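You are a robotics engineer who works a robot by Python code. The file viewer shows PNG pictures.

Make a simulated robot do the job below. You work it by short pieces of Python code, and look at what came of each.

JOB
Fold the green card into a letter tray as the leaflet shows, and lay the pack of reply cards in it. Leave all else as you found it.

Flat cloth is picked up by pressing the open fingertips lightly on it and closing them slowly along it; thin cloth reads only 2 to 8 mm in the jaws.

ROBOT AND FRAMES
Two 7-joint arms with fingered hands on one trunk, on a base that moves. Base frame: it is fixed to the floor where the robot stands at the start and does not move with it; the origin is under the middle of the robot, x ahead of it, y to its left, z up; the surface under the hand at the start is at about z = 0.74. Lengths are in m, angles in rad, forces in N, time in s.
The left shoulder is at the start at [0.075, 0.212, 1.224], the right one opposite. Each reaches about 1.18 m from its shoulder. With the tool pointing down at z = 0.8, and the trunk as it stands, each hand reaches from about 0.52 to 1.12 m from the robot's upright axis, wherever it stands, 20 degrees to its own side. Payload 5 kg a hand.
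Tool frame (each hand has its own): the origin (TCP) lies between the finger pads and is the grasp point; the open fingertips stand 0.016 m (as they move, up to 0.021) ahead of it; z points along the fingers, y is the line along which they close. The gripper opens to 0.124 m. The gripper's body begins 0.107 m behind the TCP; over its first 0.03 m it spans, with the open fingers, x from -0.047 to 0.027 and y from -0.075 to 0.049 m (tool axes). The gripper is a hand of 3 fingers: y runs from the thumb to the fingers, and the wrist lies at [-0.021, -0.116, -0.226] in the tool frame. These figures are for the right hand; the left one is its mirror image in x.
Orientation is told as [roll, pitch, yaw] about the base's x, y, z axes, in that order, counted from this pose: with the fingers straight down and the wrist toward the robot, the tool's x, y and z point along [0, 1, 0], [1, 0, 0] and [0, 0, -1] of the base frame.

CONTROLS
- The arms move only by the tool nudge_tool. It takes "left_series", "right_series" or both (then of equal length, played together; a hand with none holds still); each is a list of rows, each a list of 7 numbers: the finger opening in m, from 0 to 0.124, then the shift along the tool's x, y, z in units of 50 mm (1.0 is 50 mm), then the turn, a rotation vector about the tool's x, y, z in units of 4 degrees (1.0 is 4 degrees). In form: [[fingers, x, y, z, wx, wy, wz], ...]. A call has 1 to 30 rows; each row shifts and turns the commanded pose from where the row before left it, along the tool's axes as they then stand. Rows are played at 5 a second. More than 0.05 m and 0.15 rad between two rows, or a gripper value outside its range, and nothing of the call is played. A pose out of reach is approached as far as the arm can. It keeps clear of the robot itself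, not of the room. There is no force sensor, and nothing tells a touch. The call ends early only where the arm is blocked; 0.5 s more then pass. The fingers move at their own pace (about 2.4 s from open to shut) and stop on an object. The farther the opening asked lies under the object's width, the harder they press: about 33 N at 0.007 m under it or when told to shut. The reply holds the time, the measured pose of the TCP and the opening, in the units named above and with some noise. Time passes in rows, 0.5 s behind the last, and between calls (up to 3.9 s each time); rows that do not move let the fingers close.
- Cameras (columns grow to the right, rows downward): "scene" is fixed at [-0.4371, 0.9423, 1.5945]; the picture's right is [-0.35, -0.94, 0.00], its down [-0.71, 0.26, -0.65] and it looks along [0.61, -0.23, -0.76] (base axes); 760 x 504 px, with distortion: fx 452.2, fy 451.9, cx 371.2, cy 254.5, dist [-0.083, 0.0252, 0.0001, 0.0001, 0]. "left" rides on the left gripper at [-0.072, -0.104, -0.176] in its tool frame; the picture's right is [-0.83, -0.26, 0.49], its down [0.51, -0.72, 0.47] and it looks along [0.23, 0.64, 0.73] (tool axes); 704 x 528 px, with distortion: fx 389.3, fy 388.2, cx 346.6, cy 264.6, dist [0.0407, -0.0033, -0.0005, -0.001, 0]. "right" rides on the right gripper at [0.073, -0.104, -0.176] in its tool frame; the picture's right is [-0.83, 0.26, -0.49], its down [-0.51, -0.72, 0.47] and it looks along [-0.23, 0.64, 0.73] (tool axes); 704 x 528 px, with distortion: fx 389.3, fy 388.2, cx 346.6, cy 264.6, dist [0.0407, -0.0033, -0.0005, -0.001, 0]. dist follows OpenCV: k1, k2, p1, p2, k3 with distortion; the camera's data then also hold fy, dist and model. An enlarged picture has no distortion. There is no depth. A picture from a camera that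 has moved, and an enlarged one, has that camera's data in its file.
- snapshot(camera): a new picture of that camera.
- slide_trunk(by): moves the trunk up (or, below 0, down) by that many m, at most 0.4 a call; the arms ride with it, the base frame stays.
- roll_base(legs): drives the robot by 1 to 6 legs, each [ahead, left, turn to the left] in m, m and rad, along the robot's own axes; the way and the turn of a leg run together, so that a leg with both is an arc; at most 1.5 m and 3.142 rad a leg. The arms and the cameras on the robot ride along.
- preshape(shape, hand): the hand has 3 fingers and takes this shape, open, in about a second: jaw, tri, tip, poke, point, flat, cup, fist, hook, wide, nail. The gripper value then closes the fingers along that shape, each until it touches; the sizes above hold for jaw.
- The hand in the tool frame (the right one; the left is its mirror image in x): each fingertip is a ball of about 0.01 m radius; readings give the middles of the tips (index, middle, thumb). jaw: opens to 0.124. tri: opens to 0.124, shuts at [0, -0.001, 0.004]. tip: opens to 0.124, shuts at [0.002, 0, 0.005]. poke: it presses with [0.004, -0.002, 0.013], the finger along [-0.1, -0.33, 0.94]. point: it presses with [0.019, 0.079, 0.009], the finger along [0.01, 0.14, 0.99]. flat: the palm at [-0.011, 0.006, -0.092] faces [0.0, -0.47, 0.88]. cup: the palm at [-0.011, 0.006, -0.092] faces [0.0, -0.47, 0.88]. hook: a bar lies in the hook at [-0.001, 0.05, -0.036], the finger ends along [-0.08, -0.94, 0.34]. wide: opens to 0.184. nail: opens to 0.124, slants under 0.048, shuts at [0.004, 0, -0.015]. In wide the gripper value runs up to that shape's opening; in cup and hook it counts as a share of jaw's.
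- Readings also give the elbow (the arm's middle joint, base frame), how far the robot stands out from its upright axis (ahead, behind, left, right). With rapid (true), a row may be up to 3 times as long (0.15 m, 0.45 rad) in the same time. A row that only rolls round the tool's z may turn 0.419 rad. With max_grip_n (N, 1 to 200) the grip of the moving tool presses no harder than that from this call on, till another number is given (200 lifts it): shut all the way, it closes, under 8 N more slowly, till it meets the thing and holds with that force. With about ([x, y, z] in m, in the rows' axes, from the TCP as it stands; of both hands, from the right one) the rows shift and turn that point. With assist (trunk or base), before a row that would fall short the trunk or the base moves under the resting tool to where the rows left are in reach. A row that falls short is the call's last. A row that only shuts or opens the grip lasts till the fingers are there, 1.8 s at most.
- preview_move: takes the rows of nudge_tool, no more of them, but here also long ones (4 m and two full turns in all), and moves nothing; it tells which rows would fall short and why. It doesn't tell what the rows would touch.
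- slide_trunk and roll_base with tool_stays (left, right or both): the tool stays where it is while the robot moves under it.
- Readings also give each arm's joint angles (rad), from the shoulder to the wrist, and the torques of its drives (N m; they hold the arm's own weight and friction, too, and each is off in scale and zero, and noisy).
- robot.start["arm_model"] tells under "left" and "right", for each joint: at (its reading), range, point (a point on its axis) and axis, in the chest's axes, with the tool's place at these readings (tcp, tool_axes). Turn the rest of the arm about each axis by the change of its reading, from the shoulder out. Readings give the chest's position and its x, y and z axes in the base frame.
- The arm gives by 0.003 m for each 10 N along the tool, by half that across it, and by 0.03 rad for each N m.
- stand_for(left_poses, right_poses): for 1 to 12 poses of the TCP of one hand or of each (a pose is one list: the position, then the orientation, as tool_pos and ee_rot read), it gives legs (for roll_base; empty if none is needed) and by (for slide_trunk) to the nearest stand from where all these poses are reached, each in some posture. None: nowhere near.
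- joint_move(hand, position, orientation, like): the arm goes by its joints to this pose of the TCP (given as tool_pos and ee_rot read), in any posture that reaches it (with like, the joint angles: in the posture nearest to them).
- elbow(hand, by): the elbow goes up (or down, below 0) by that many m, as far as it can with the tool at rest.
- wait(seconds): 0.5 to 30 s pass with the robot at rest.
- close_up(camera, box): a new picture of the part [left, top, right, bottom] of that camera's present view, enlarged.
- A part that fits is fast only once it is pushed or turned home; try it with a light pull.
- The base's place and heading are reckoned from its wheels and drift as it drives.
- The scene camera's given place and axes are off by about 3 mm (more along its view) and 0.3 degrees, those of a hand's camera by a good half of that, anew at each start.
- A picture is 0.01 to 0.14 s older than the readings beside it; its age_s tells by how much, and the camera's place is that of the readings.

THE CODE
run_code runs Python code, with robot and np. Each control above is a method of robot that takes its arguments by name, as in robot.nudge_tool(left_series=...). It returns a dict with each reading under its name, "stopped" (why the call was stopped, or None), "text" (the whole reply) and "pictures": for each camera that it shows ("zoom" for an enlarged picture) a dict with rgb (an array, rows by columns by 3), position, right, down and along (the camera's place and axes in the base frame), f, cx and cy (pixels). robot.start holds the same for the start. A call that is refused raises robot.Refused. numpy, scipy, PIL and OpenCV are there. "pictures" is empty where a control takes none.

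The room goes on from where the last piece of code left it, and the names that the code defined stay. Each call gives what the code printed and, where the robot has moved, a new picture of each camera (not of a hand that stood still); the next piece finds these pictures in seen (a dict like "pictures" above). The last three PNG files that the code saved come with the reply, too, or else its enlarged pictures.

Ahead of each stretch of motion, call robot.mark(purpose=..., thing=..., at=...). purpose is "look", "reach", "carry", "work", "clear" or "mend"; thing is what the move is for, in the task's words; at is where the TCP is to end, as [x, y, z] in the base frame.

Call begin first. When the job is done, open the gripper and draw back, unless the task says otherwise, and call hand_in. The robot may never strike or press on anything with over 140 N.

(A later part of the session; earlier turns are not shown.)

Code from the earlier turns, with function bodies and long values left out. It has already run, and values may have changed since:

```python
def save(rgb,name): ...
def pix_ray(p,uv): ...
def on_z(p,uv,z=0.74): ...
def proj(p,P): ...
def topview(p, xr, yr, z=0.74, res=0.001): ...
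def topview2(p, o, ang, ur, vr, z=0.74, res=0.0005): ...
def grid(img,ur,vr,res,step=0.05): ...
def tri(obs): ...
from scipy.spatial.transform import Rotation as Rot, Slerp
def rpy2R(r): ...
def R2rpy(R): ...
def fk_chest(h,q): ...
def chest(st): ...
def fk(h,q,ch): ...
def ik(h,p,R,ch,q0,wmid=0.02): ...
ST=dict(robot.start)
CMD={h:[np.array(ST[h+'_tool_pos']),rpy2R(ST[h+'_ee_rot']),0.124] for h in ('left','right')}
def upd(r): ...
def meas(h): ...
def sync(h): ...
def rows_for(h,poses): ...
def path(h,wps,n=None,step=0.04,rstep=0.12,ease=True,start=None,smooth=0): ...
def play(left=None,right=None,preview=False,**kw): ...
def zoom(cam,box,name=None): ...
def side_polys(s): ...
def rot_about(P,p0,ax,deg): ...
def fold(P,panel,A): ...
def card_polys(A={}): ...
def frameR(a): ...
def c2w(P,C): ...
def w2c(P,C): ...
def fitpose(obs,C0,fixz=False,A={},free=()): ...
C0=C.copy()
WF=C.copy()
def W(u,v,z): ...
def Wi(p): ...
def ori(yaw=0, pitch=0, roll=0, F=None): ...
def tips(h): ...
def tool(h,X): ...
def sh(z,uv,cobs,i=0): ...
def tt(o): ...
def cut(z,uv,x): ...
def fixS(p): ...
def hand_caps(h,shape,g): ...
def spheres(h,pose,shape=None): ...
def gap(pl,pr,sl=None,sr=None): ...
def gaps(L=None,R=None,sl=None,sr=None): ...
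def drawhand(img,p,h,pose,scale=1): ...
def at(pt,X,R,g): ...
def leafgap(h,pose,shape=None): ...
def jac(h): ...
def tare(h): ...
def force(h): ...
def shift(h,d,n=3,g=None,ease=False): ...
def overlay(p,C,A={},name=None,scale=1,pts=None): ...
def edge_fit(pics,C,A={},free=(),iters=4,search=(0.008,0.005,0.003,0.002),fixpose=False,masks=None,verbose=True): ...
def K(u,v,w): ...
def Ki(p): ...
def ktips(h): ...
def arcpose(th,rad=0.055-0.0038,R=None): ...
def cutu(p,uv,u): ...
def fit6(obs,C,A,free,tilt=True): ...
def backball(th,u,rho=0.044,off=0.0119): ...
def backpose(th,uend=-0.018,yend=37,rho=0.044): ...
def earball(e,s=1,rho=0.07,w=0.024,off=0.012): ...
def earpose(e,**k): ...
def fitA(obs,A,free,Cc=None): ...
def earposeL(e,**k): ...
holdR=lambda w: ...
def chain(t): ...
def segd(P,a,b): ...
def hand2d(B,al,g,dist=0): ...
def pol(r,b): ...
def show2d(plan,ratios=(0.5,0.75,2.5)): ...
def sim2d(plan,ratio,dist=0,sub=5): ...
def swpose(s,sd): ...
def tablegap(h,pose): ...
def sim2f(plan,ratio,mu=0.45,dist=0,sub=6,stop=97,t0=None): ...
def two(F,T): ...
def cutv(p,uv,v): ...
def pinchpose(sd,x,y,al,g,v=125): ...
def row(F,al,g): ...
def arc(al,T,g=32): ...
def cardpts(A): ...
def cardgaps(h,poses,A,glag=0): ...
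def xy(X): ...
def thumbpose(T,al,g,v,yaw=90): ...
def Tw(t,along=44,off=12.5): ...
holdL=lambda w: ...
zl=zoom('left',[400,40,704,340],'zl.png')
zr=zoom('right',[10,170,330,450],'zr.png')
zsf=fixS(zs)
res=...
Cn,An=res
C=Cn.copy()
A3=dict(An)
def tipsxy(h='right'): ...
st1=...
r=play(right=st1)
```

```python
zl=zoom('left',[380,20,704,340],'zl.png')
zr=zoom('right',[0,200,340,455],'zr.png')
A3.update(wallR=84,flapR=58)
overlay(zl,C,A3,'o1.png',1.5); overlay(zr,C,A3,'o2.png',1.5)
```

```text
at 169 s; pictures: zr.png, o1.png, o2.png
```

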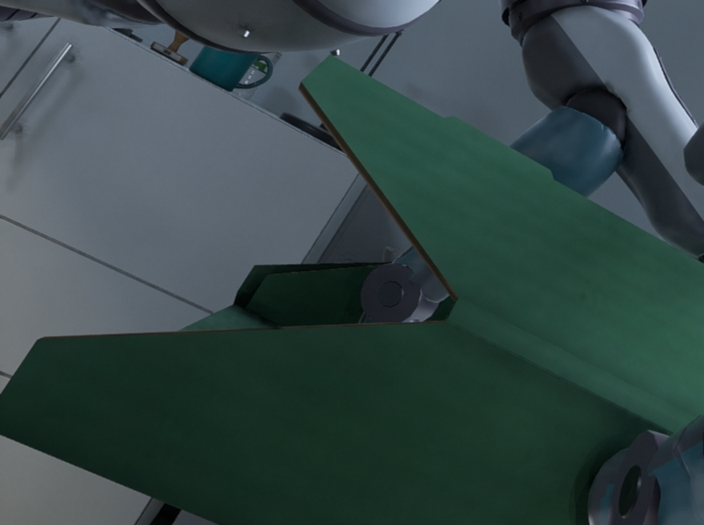

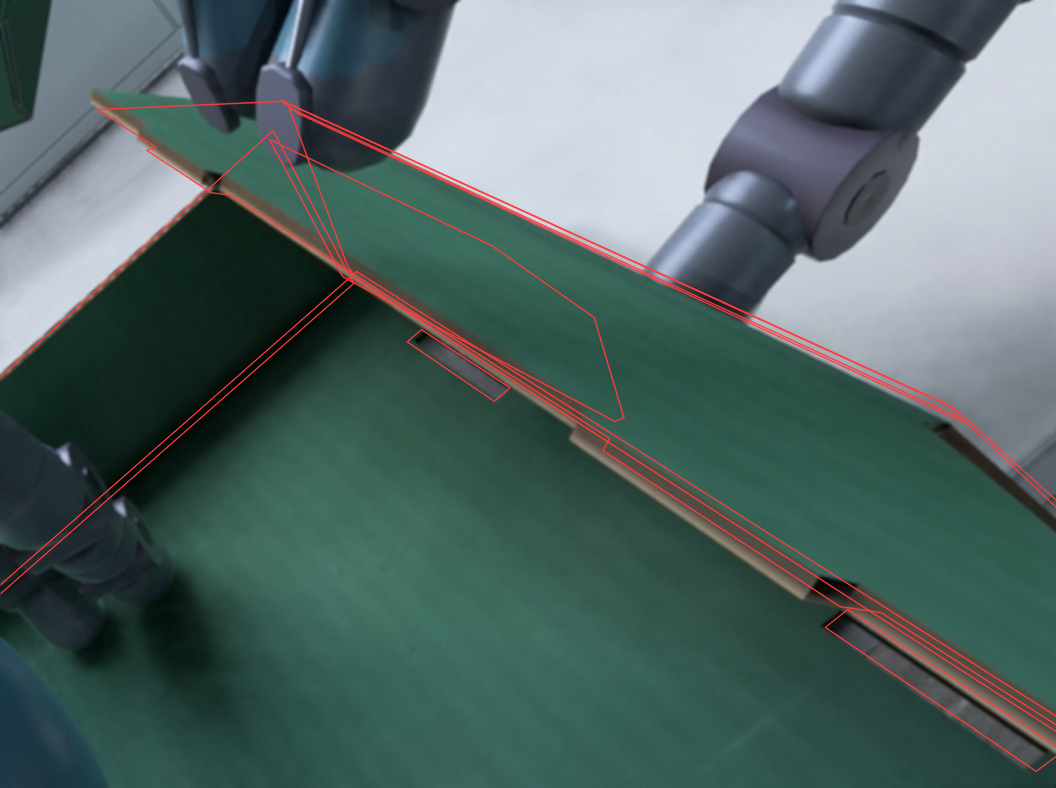

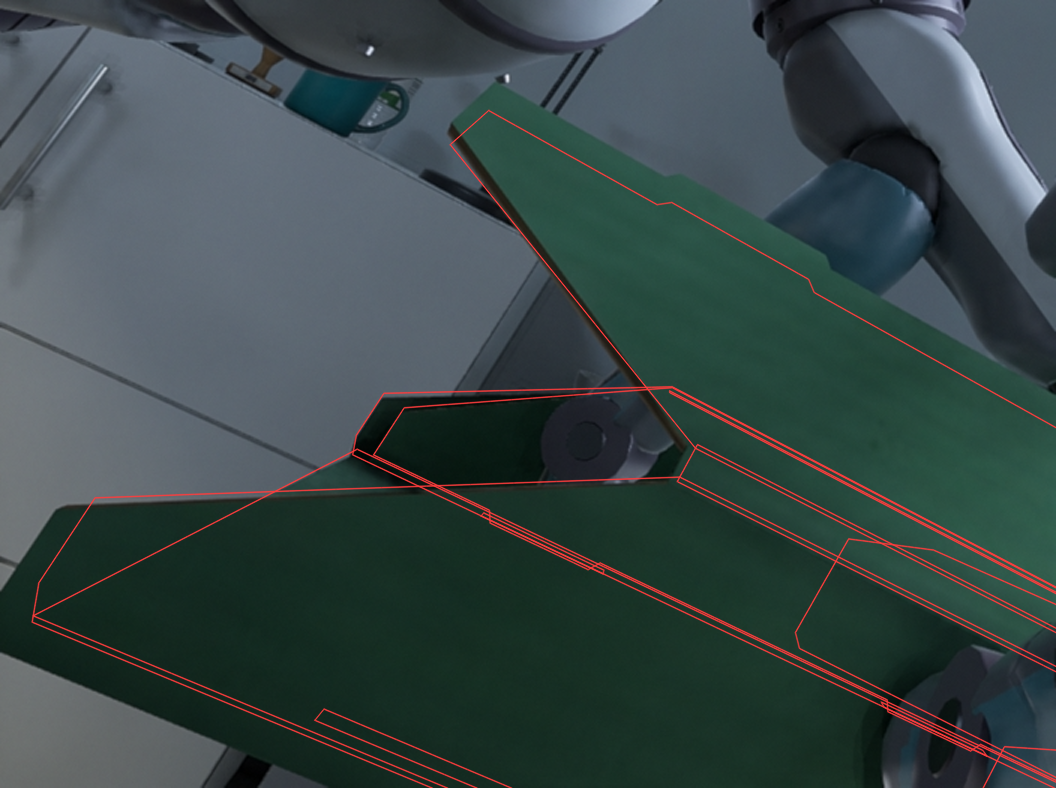

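```python
st2=[thumbpose((13.5-0.25*i,43.5),62.5,76-5.4*(i+1),122) for i in range(6)]
print([tablegap('right',q) for q in st2])
robot.mark(purpose='work', thing='right inner flap of the green card', at=[float(x) for x in st2[-1][0]])
r=play(right=st2)
print(r['stopped'], force('right'), force('left'), tipsxy(), ST['right_fingertips'])
```

```text
[0.034, 0.034, 0.034, 0.034, 0.031, 0.029]
right pos [0.041  0.767  0.8145] err mm [ 0.4 -1.3 -0.8] rot err [-0.13 -0.31 -0.17] g 0.0533 elbow [-0.0398, 0.1884, 0.8341]
None [-6.8  1.7  3.2] [ 0.8 -2.7  0.8] [[-18.6, 100.3, 113.2], [-18.6, 102.5, 135.6], [16.8, 38.3, 121.7]] [[0.0084, 0.0336, 0.0052], [-0.014, 0.0355, 0.0043], [0.0, -0.0378, 0.0028]]
at 171 s; pictures: scene, right
```

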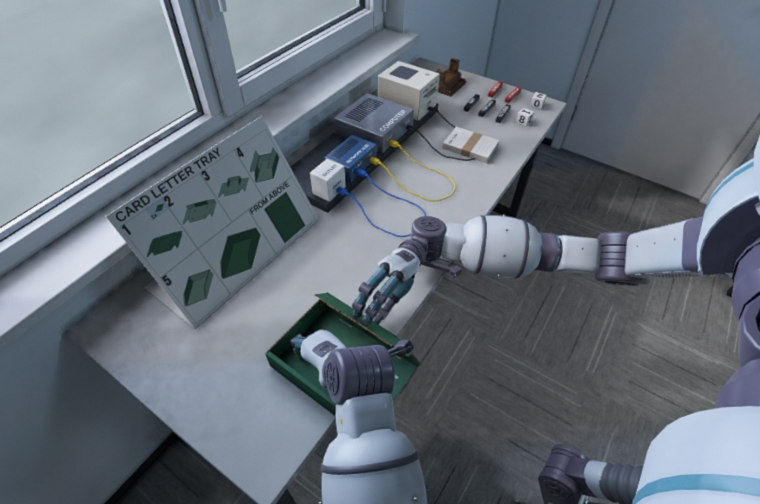

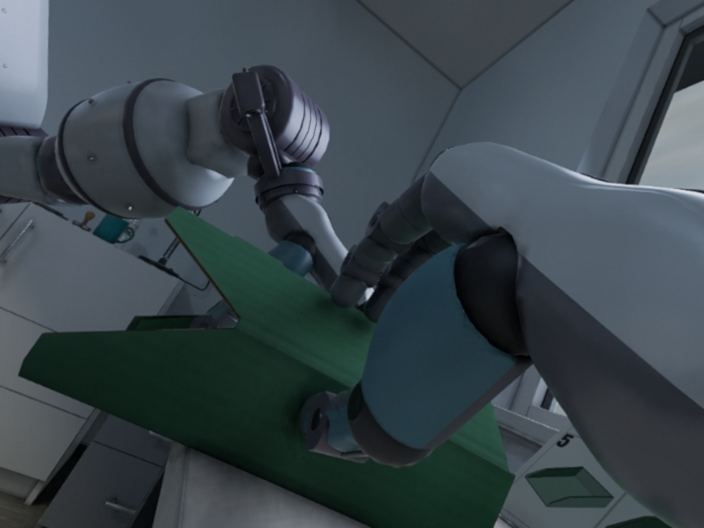

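```python
FT=[((-24,96),(12,43)),((-29,91.5),(12,43)),((-33.5,86),(12,43)),((-38.2,79),(12,43)),((-41.5,73),(12,43)),((-43.5,67),(12,43)),((-44.4,62),(12,42)),((-44.4,57),(12,42)),((-42,48),(12,41)),((-37.3,40),(12,40)),((-31.4,34),(12,37)),((-24.9,29),(12,33))]
st3=[swpose(two(F,T)+[123,90],'R') for F,T in FT]
for (F,T),q in zip(FT,st3): print(F,T,np.round(two(F,T),1), tablegap('right',q), round(gap(CMD['left'],q),4), round(leafgap('right',q),3))
for a in [(-7,27,-9,.036),(-6,24.5,-11,.036),(-4.5,24,-11,.036)]:
    q=pinchpose('R',*a); print(a, tablegap('right',q), round(gap(CMD['left'],q),4))
Rs_=[CMD['right'][1]]+[q[1] for q in st3]
print([round(Rot.from_matrix(a.T@b).magnitude(),3) for a,b in zip(Rs_[:-1],Rs_[1:])])
try: play(right=st3,preview=True)
except Exception as e: print(e)
```

```text
(-24, 96) (12, 43) [-24.   96.   55.8  43.6] 0.034 0.0568 0.246
(-29, 91.5) (12, 43) [-29.   91.5  49.8  43. ] 0.034 0.0527 0.258
(-33.5, 86) (12, 43) [-33.5  86.   43.4  42.1] 0.034 0.0497 0.269
(-38.2, 79) (12, 43) [-38.2  79.   35.6  41.3] 0.034 0.0476 0.282
(-41.5, 73) (12, 43) [-41.5  73.   29.3  40.8] 0.034 0.0463 0.292
(-43.5, 67) (12, 43) [-43.5  67.   23.4  40. ] 0.034 0.041 0.295
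(-44.4, 62) (12, 42) [-44.4  62.   19.5  39.3] 0.033 0.036 0.293
(-44.4, 57) (12, 42) [-44.4  57.   14.9  37.9] 0.033 0.0313 0.291
(-42, 48) (12, 41) [-42.   48.    7.4  34. ] 0.032 0.0265 0.286
(-37.3, 40) (12, 40) [-37.3  40.   -0.   28.8] 0.031 0.0229 0.283
(-31.4, 34) (12, 37) [-31.4  34.   -4.   23. ] 0.025 0.0212 0.28
(-24.9, 29) (12, 33) [-24.9  29.   -6.2  16.6] 0.02 0.0205 0.277
(-7, 27, -9, 0.036) 0.013 0.0141
(-6, 24.5, -11, 0.036) 0.01 0.0109
(-4.5, 24, -11, 0.036) 0.009 0.0121
[0.117, 0.105, 0.112, 0.135, 0.111, 0.103, 0.067, 0.081, 0.131, 0.129, 0.069, 0.039]
at 173 s; pictures: scene, right
```

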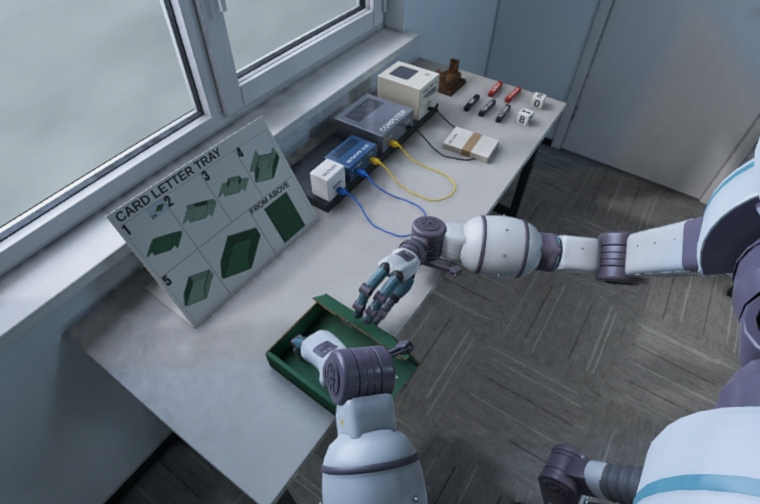

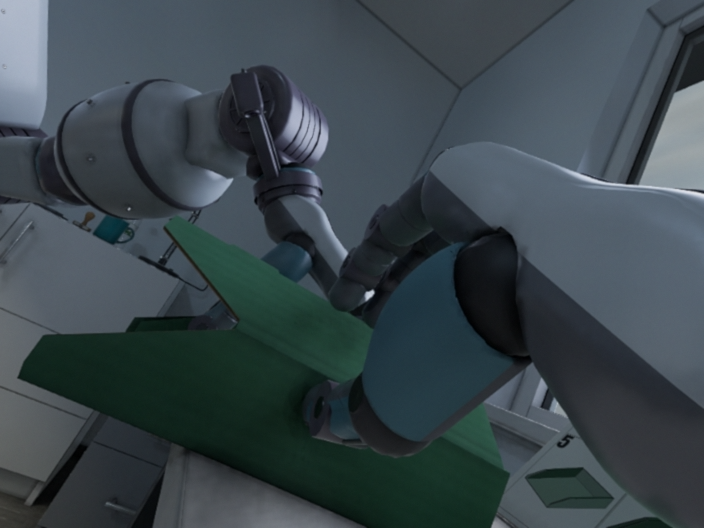

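```python
for fl in (60,90,120): 
    print(fl, cardgaps('left',[CMD['left']],dict(A3,wallR=89,flapR=fl)))
pv=play(right=st3,preview=True); print(pv)
if 'every row is in reach' in str(pv):
    robot.mark(purpose='work', thing='right inner flap of the green card', at=[float(x) for x in st3[8][0]])
    r=play(right=st3[:9])
    print(r['stopped'], force('right'), force('left'), tipsxy(), ST['right_fingertips'])
    zl=zoom('left',[380,20,704,340],'zl.png')
```

```text
60 [-8]
90 [-8]
120 [-8]
every row is in reach
right fingertips at the last pose, as now bent (base frame): [[0.01, 0.794, 0.769], [0.029, 0.808, 0.77], [0.052, 0.745, 0.777]]
right pos [0.0294 0.7781 0.7923] err mm [-0.7 -1.9  1.4] rot err [ 0.08 -0.01 -0.11] g 0.0362 elbow [0.1108, 0.229, 0.9673]
None [-5.7  9.8  3.4] [ 1.  -3.   0.9] [[-41.1, 49.2, 109.4], [-42.4, 50.7, 132.3], [13.7, 44.3, 117.7]] [[0.0085, 0.0267, 0.0051], [-0.0144, 0.0283, 0.0038], [0.0001, -0.0282, 0.0029]]
at 178 s; pictures: scene, right, zl.png
```

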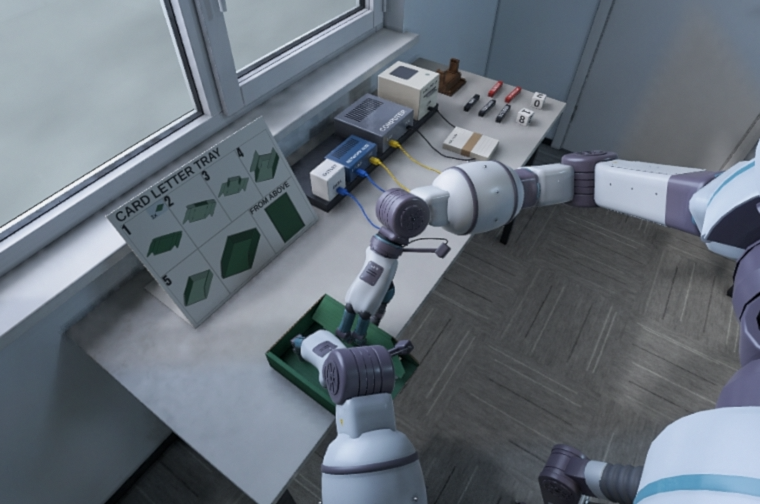

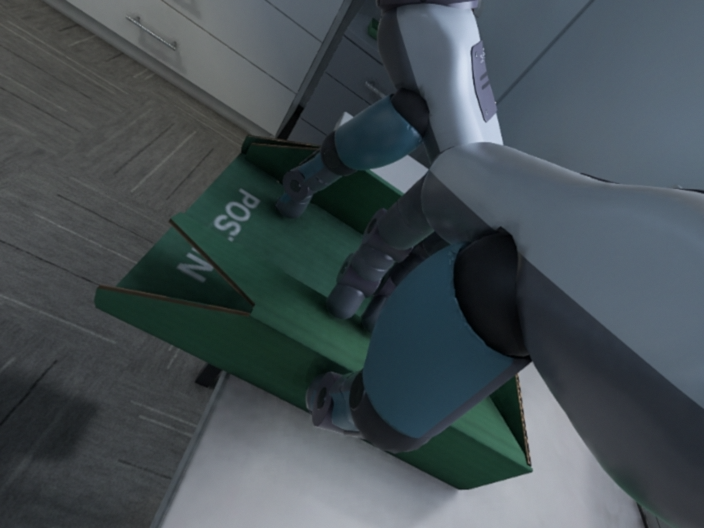

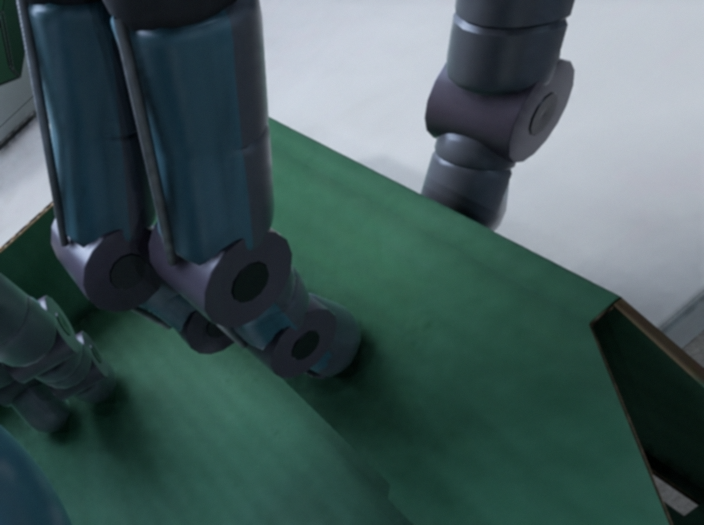

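```python
zr=zoom('right',[70,130,560,500],'zr.png')
zs=zoom('scene',[250,270,440,430]); 
A3.update(wallR=89,flapR=118)
overlay(zr,C,A3,'o1.png',1.5); overlay(fixS(zs),C,A3,'o2.png',1.5); overlay(zl,C,A3,'o3.png',1.5)
```

```text
at 180 s; pictures: o1.png, o2.png, o3.png
```

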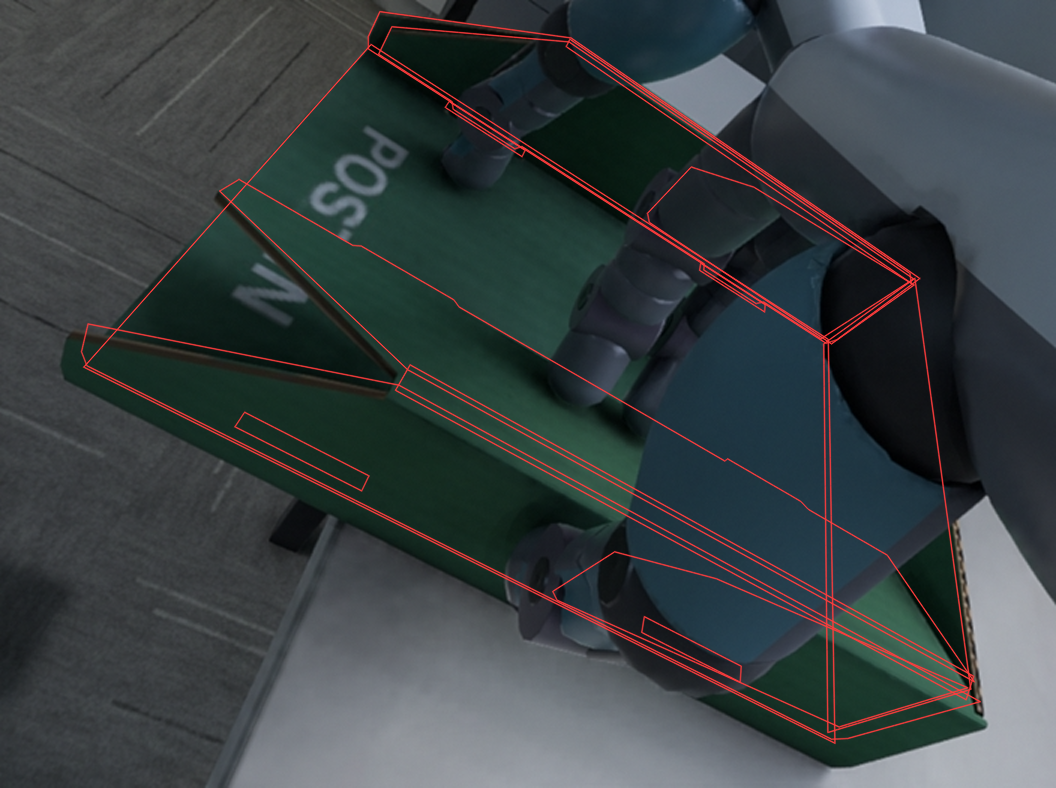

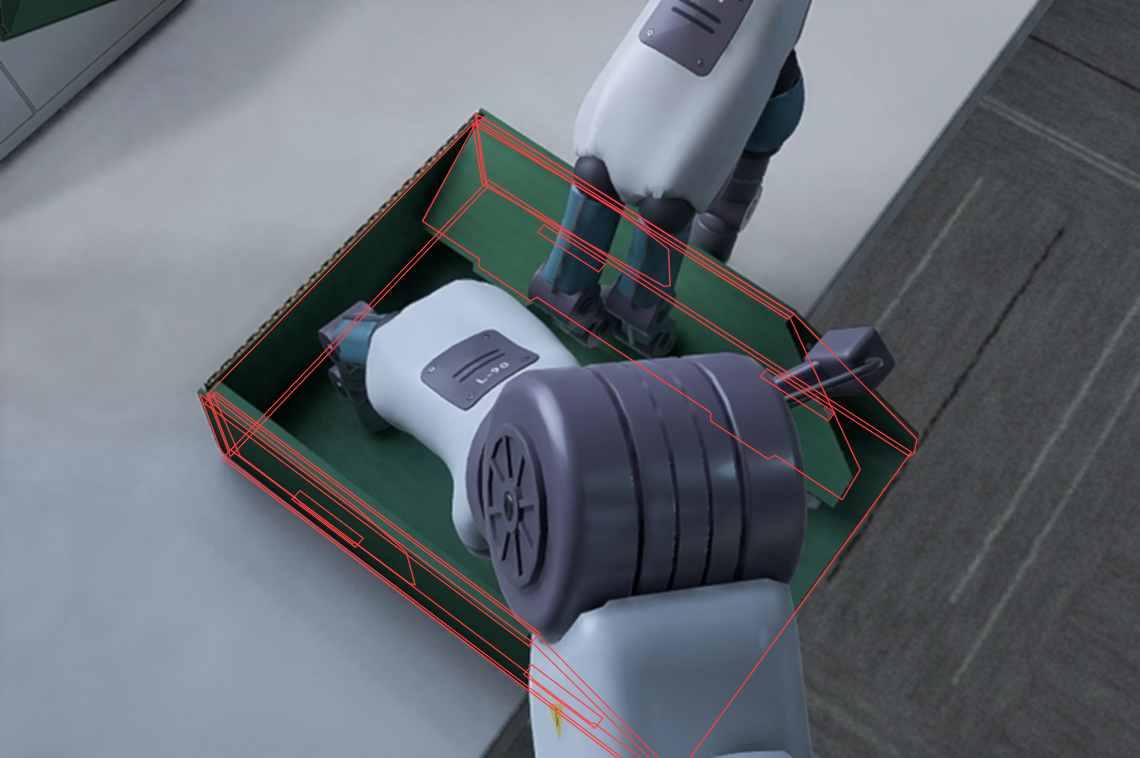

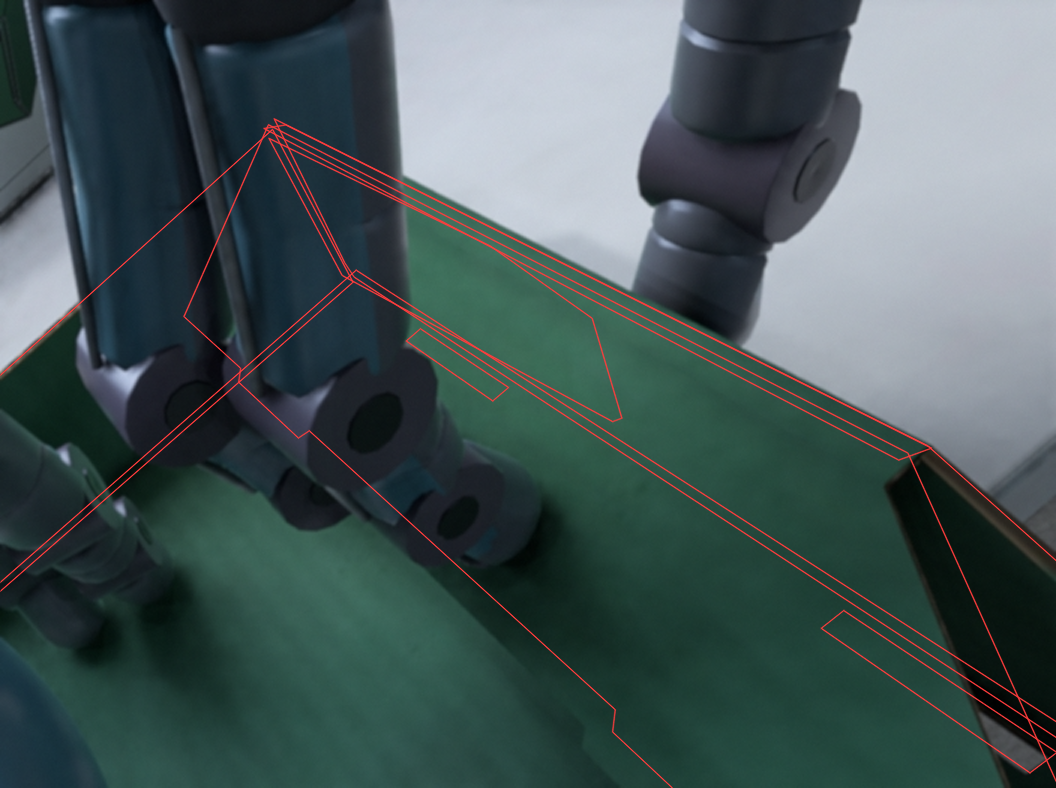

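```python
print(xy(CMD['right'][0]))
a1_=[pinchpose('R',-13,40,2,.034,123),pinchpose('R',-11,36,-3,.034,123),pinchpose('R',-9,33,-6,.034,123)]
a2_=[pinchpose('R',-9,33,-6,.022,123)]
a3_=[pinchpose('R',-6.5,28.5,-8.5,.022,123),pinchpose('R',-4.5,24.5,-10.5,.022,123)]
print([round(gap(CMD['left'],q),4) for q in a1_+a2_+a3_],[tablegap('right',q) for q in a1_+a2_+a3_])
robot.mark(purpose='work', thing='right inner flap of the green card', at=[float(x) for x in a3_[-1][0]])
r=play(right=a1_); print(r['stopped'], force('right'), tipsxy())
r=play(right=a2_); print(r['stopped'], force('right'), tipsxy())
```

```text
[-15.1  49.4 119.4]
[np.float64(0.0247), np.float64(0.0209), np.float64(0.0189), np.float64(0.0194), np.float64(0.0163), np.float64(0.0138)] [0.03, 0.025, 0.021, 0.021, 0.016, 0.011]
right pos [0.032  0.7748 0.782 ] err mm [-1.1 -0.4  3. ] rot err [0.13 0.08 0.07] g 0.0342 elbow [0.1238, 0.2708, 0.9788]
None [-2.8  9.7  4.6] [[-32.4, 33.9, 108.9], [-35.1, 34.0, 134.3], [13.8, 40.4, 118.7]]
right pos [0.0315 0.7739 0.7796] err mm [-1.6 -1.3  0.6] rot err [0.13 0.08 0.07] g 0.0319 elbow [0.1238, 0.2708, 0.9788]
None [-2.4  9.9  6.5] [[-33.0, 30.4, 108.9], [-35.3, 30.7, 133.4], [12.7, 36.9, 117.4]]
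at 182 s; pictures: scene, right
```

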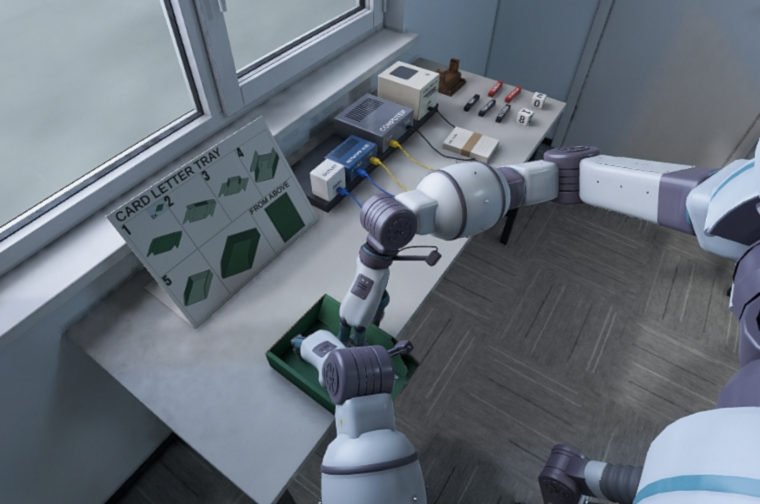

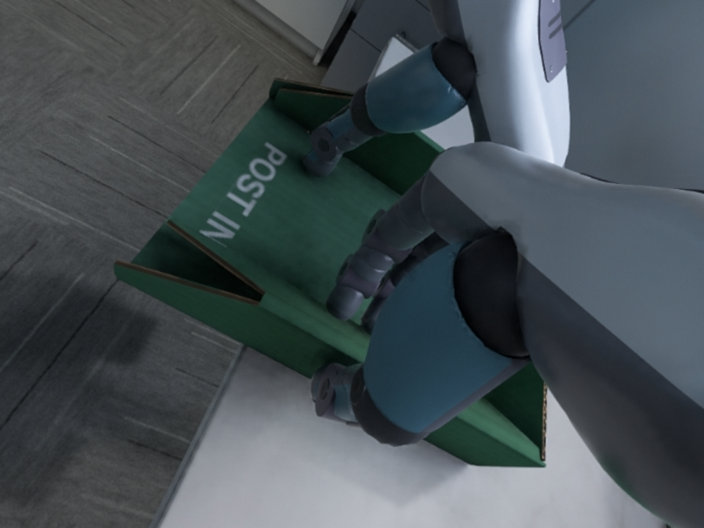

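```python
print(ST['right_fingertips'])
zl=zoom('left',[380,20,704,340],'zl.png')
zr=zoom('right',[90,160,420,420],'zr.png')
A3.update(wallR=89,flapR=142)
overlay(zr,C,A3,'o1.png',1.5)
```

```text
[[0.0084, 0.0244, 0.0052], [-0.0161, 0.0267, 0.0047], [-0.0001, -0.0217, 0.0034]]
at 185 s; pictures: zl.png, zr.png, o1.png
```

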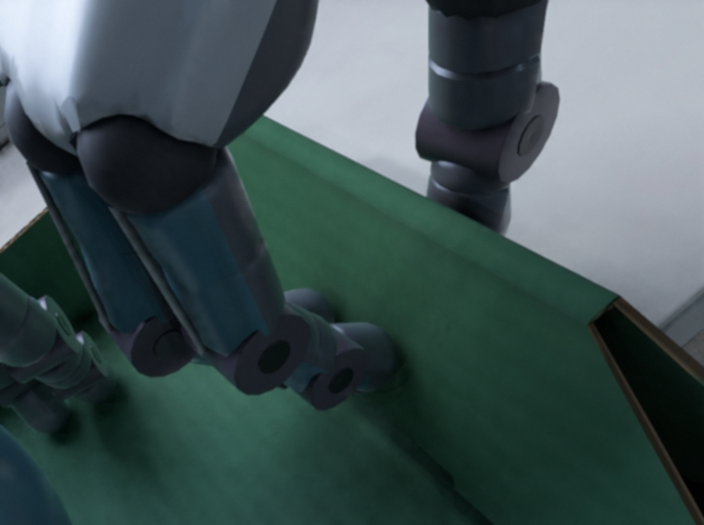

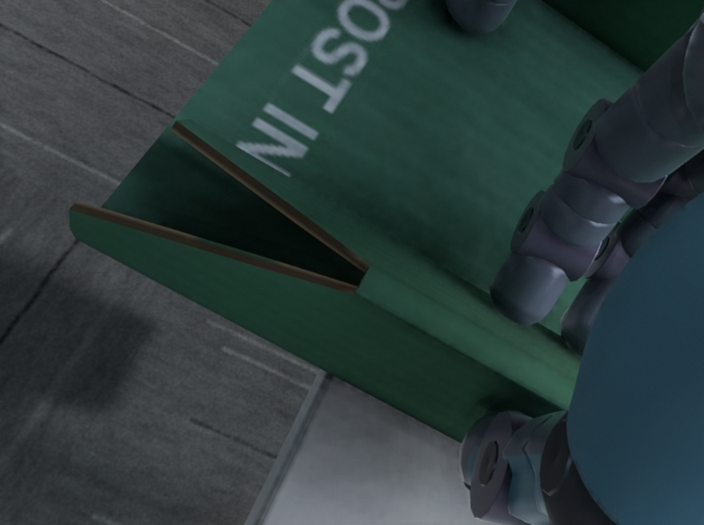

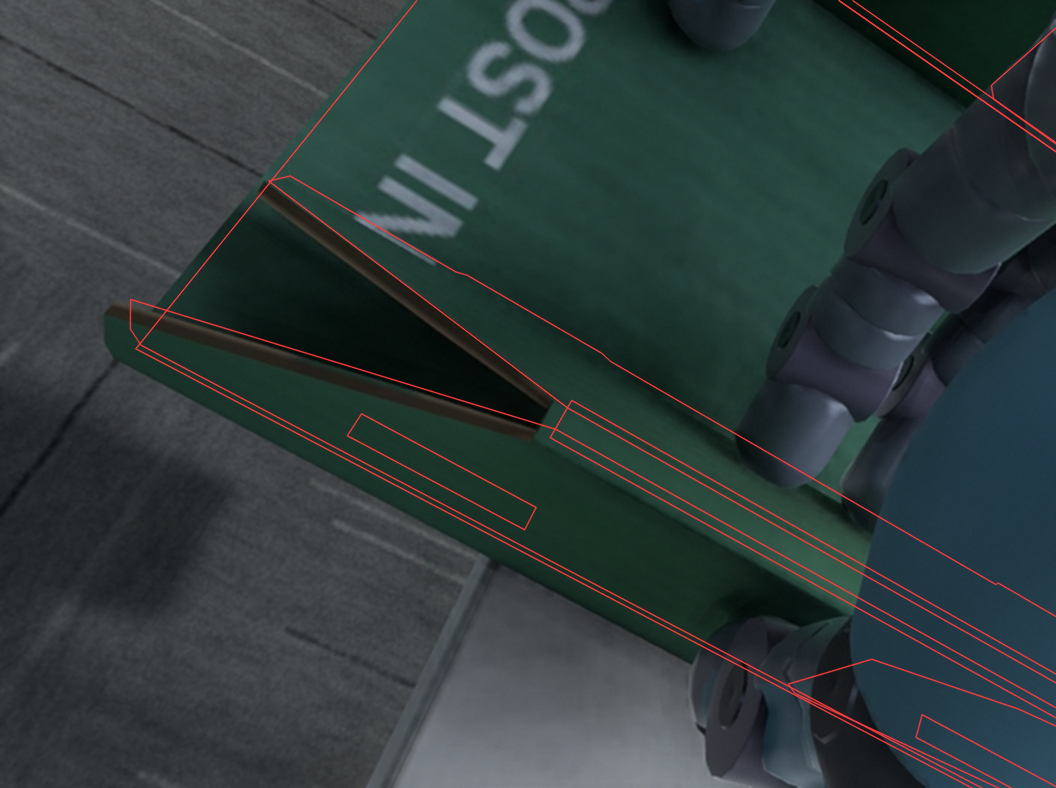

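```python
r=play(right=a3_); print(r['stopped'], force('right'), force('left'), tipsxy(), ST['right_fingertips'])
```

```text
right pos [0.0324 0.7713 0.7738] err mm [-3.  -0.4  3.4] rot err [0.43 0.21 0.08] g 0.024 elbow [0.125, 0.2807, 0.9837]
None [-1.1  9.8 -0.3] [ 0.4 -3.   1.4] [[-24.7, 25.4, 107.9], [-27.5, 24.7, 132.7], [11.2, 31.5, 116.5]] [[0.0088, 0.0191, 0.0036], [-0.016, 0.0219, 0.0039], [0.0002, -0.0173, 0.0039]]
at 188 s; pictures: scene, right
```

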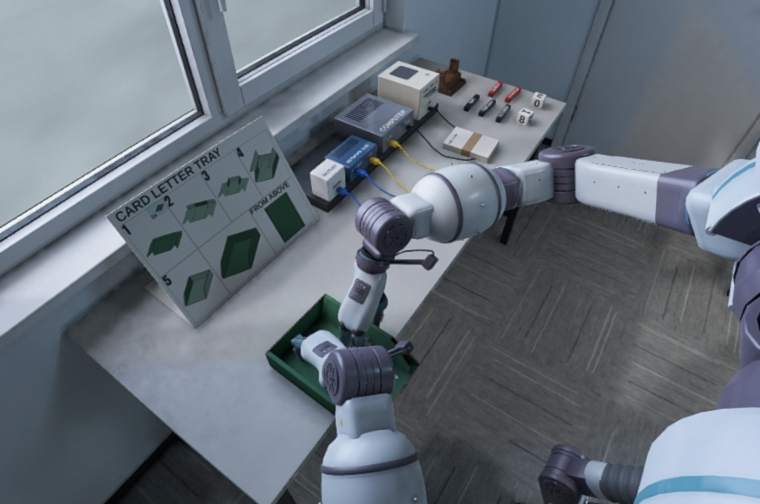

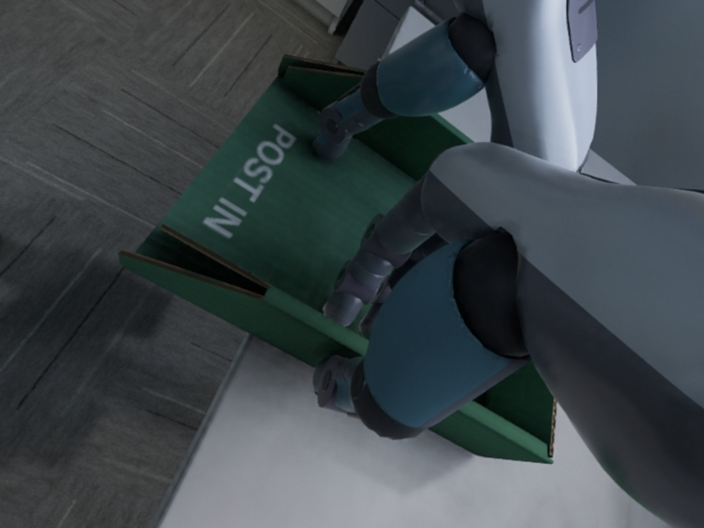

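```python
q=(CMD['right'][0],CMD['right'][1],0.0)
r=play(right=[q]); print(r['stopped'], force('right'), force('left'), tipsxy(), ST['right_fingertips'])
zl=zoom('left',[380,20,704,340],'zl.png')
zr=zoom('right',[90,160,420,420],'zr.png')
```

```text
right pos [0.0345 0.7705 0.7728] err mm [-0.9 -1.2  2.4] rot err [ 0.56  0.22 -0.14] g 0.0237 elbow [0.1225, 0.2793, 0.9823]
None [-4.  11.3  0.5] [ 0.5 -3.3  1.7] [[-21.9, 24.0, 110.5], [-25.0, 24.4, 133.3], [12.2, 32.7, 117.4]] [[0.0076, 0.0181, 0.0042], [-0.0152, 0.0212, 0.0033], [0.0006, -0.0169, 0.0015]]
at 191 s; pictures: scene, zl.png, zr.png
```

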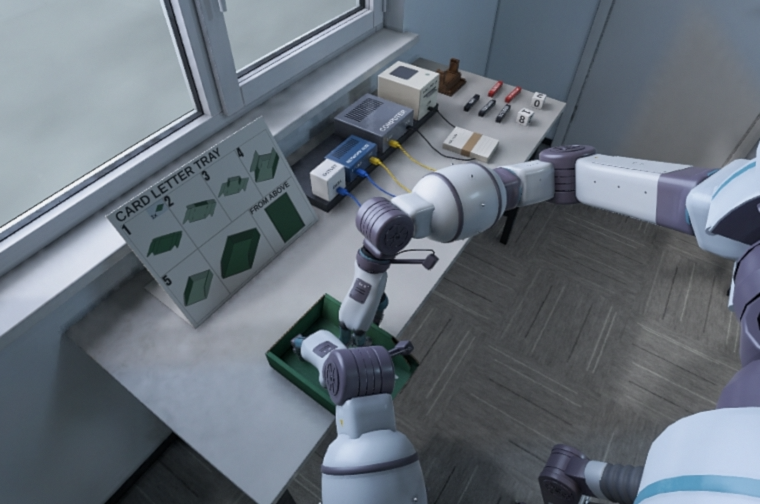

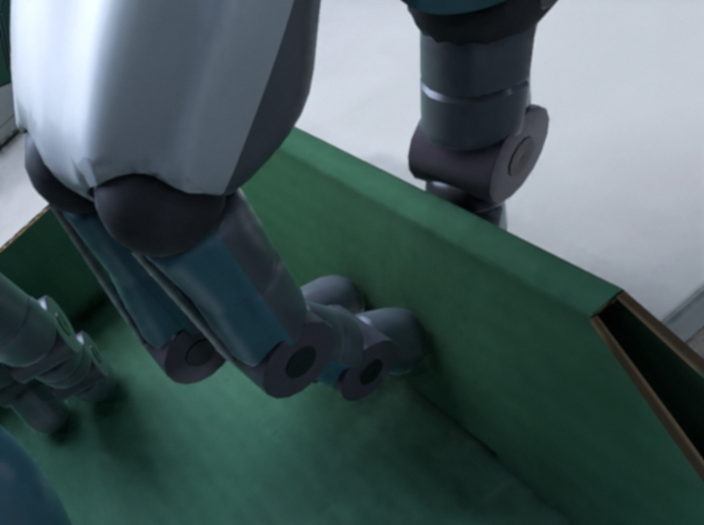

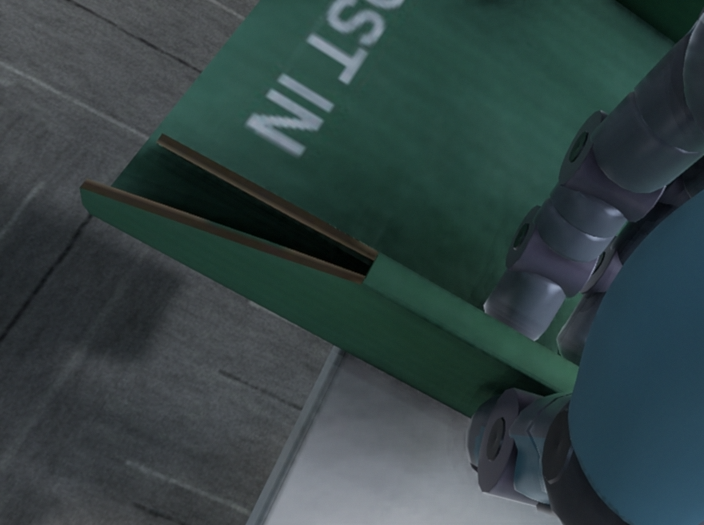

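```python
zr=zoom('right',[90,160,420,420],'zr.png')
```

```text
at 193 s; pictures: zr.png
```

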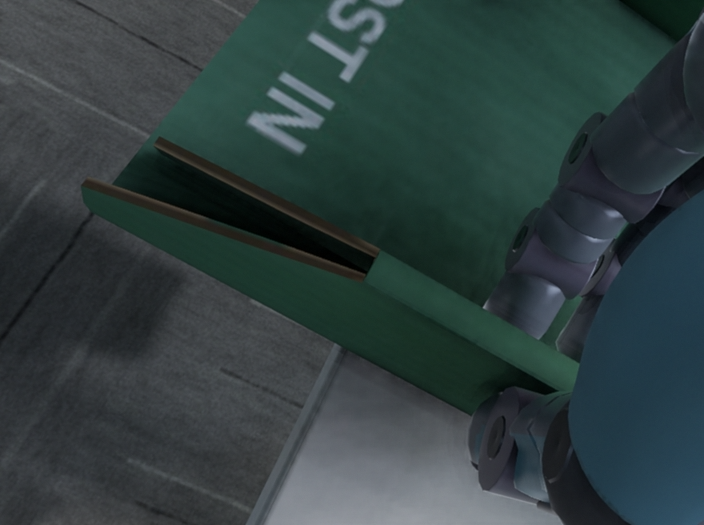

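```python
q1=pinchpose('R',-4.5,24,-11,.032,123)
r=play(right=[q1,q1]); print(r['stopped'], force('right'), tipsxy(), ST['right_fingertips'])
q=(CMD['right'][0],CMD['right'][1],0.0)
r=play(right=[q]); print(r['stopped'], force('right'), force('left'), tipsxy(), ST['right_fingertips'])
zl=zoom('left',[380,20,704,340],'zl.png')
zr=zoom('right',[90,160,420,420],'zr.png')
```

```text
right pos [0.0357 0.7703 0.7701] err mm [ 0.4 -1.5  0.2] rot err [ 0.02  0.08 -0.23] g 0.0267 elbow [0.1233, 0.2806, 0.9826]
None [-5.6 10.4  7.6] [[-21.9, 20.8, 109.4], [-22.3, 23.2, 135.2], [16.1, 29.9, 118.7]] [[0.0096, 0.0191, 0.0043], [-0.0162, 0.0191, 0.0018], [0.0001, -0.0199, 0.0025]]
right pos [0.0363 0.7692 0.7677] err mm [ 1.  -2.6 -2.2] rot err [ 0.14  0.09 -0.16] g 0.0131 elbow [0.1242, 0.2796, 0.9818]
None [-9.9  9.1 10.8] [ 2.1 -2.9  0.8] [[-14.3, 19.9, 108.7], [-14.8, 21.8, 134.3], [9.3, 26.5, 118.4]] [[0.0102, 0.0126, 0.004], [-0.0154, 0.0128, 0.002], [0.0004, -0.0118, 0.002]]
at 198 s; pictures: scene, right, zl.png, zr.png
```

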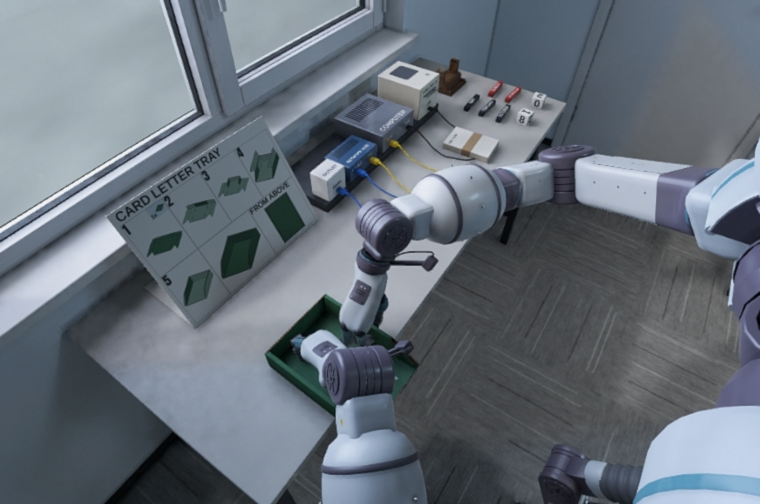

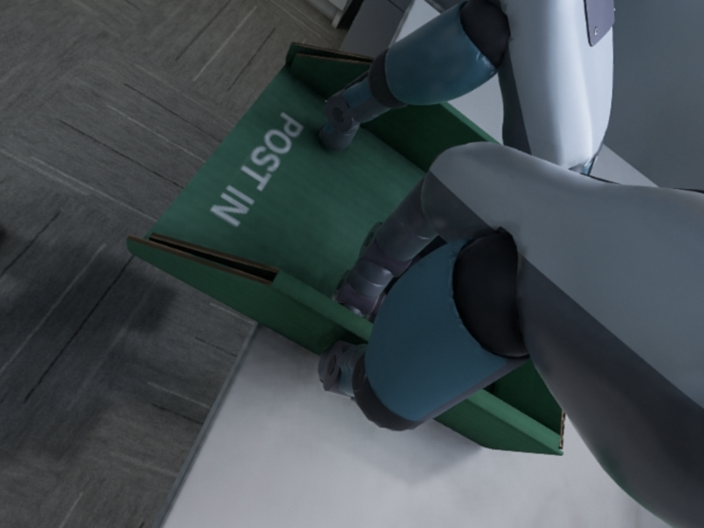

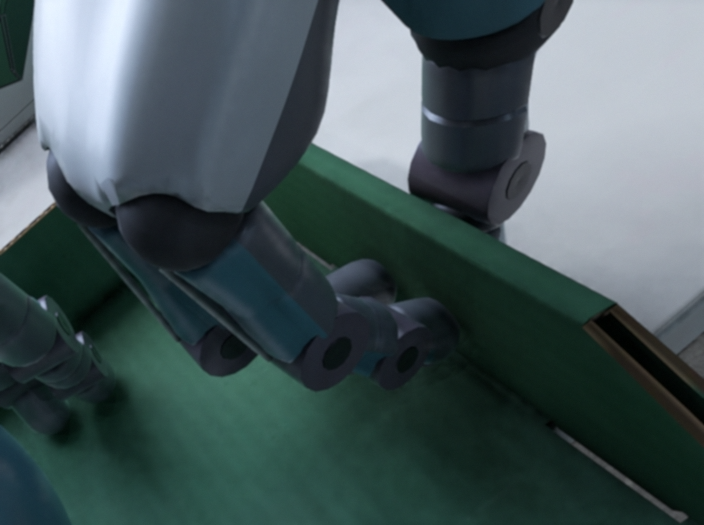

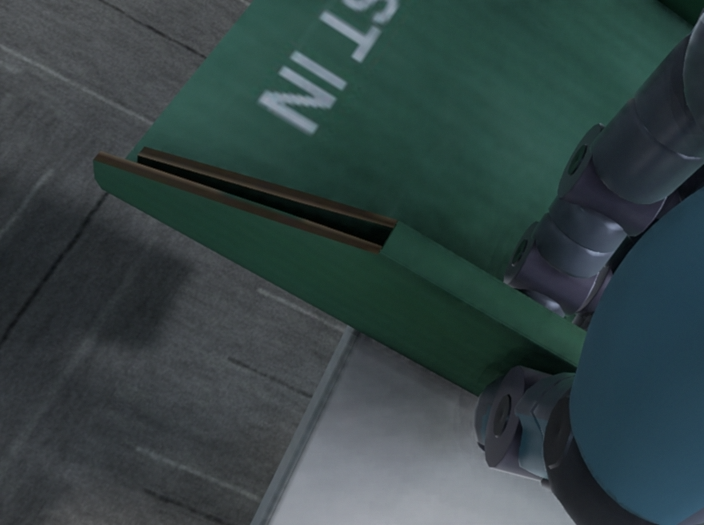

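```python
print(WF, Wi(np.array(fixS(zs)['position'])))
pL,RL,gL=CMD['left']; print(np.round(Wi(pL),3), Ki(pL))
Lp1=(pL+np.array([0,0,0.012]), ori(-10.5 if False else 0,0,0,F=C)*0+RL, gL)
import types
print([ (k,np.round(np.degrees(ST[k]),1)) for k in ('left_ee_rot','right_ee_rot')])
C0w=np.array([*W(0,0,0.743),WF if np.isscalar(WF) else 0]); print(C0w, C0 if 'C0' in globals() else None)
pm,Rm=meas('right')[:2]
print(xy(pm), xy(CMD['right'][0]))
def rel_move(p,R,Cf,Ct):
    Rf=frameR(Cf[3]); Rt=frameR(Ct[3])
    return c2w(w2c(p,Cf),Ct), Rt@Rf.T@R
print(frameR(0.6015))
```

```text
[-0.0055  0.8392  0.      0.6015] [-0.3282 -0.2873  1.5945]
[-0.041  0.005  0.75 ] [-0.0348  0.1253  0.0067]
[('left_ee_rot', array([ 0.2, -1.4, 20.3])), ('right_ee_rot', array([  0. ,  10.8, 122.4]))]
[-0.0055  0.8392  0.743   0.    ] [-0.0055  0.8392  0.742   0.6015]
[ -2.7  26.2 118.8] [ -5.4  28.4 119.4]
[[ 0.5659  0.8245  0.    ]
 [-0.8245  0.5659  0.    ]
 [ 0.      0.      1.    ]]
at 198 s; pictures: none, as the robot has not moved
```

```python
Ct=np.array([*W(0,-0.004,0.743),WF[3]])
pR,RR,_=CMD['right']
pR0=0.5*(pR+pm)+np.array([0,0,0.002])
pRt,RRt=rel_move(pR0,RR,C,Ct)
Rw=[(pR,RR,0.0),(pR,RR,0.0),(pR0,RR,0.0)]+path('right',[(pRt,RRt,0.0)],n=9,start=(pR0,RR,0.0))
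Rw+= [(pRt-np.array([0,0,0.002]),RRt,0.0)]
# left: thumb leaves first
def rotp(R,deg): return R@Rot.from_rotvec([np.radians(deg),0,0]).as_matrix()
for d in (3,-3):
    R_=rotp(RL,d); print(d, (R_@np.array([0,-0.072,0.002]))[2]-(RL@np.array([0,-0.072,0.002]))[2])
```

```text
3 0.0037709277445633045
-3 -0.003766134786547552
at 198 s; pictures: none, as the robot has not moved
```

```python
RL1=rotp(RL,3)
Lpark=(W(-0.20,-0.13,0.90),ori(-5,5,0),0.10)
Lw=[(pL+np.array([0,0,0.007]),RL1,0.124),(pL+np.array([0,0,0.020]),RL1,0.124),(pL+np.array([0,0,0.045]),RL1,0.124),(pL+np.array([0,0,0.075]),RL1,0.124)]
Lw+=path('left',[(W(-0.06,-0.012,0.855),RL1,0.12),Lpark],n=9,start=Lw[-1],ease=False)
print(len(Lw),len(Rw))
A4=dict(A3,wallR=90,flapR=180,earR=90)
C_save=C.copy()
out=[]
for i,(l_,r_) in enumerate(zip(Lw,Rw)):
    # tray pose that goes with the right hand
    f=np.clip(np.dot(r_[0]-pR0,pRt-pR0)/np.dot(pRt-pR0,pRt-pR0),0,1)
    C=C_save+(Ct-C_save)*f
    out.append((cardgaps('left',[l_],A4)[0], round(gap(l_,r_),3), round(leafgap('right',r_),3), round(leafgap('left',l_),3)))
C=C_save
print(out)
print(play(left=Lw,right=Rw,preview=True))
```

```text
13 13
[(np.int64(-5), np.float64(0.013), np.float64(0.274), np.float64(0.211)), (np.int64(7), np.float64(0.013), np.float64(0.274), np.float64(0.217)), (np.int64(22), np.float64(0.021), np.float64(0.275), np.float64(0.229)), (np.int64(34), np.float64(0.029), np.float64(0.269), np.float64(0.243)), (np.int64(42), np.float64(0.028), np.float64(0.255), np.float64(0.263)), (np.int64(45), np.float64(0.038), np.float64(0.242), np.float64(0.283)), (np.int64(48), np.float64(0.061), np.float64(0.228), np.float64(0.302)), (np.int64(55), np.float64(0.089), np.float64(0.215), np.float64(0.322)), (np.int64(69), np.float64(0.122), np.float64(0.201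), np.float64(0.341)), (np.int64(94), np.float64(0.158), np.float64(0.187), np.float64(0.361)), (np.int64(122), np.float64(0.194), np.float64(0.174), np.float64(0.38)), (np.int64(147), np.float64(0.226), np.float64(0.168), np.float64(0.399)), (np.int64(170), np.float64(0.253), np.float64(0.167), np.float64(0.419))]
left hand would fall short: row 11, 12, 13 (row 11: joint 4 at its end (1 is at the shoulder); short by 0.022 m and 0.035 rad; the last pose is in reach with the trunk moved by 0.1 m; with assist the robot looks for a place from which the rows are in reach)
left fingertips at the last pose, as now bent (base frame): [[-0.16, 0.959, 0.9], [-0.172, 0.98, 0.899], [-0.284, 0.897, 0.89]]
right fingertips at the last pose, as now bent (base frame): [[0.126, 0.837, 0.763], [0.144, 0.85, 0.763], [0.144, 0.821, 0.769]]
at 200 s; pictures: scene
```

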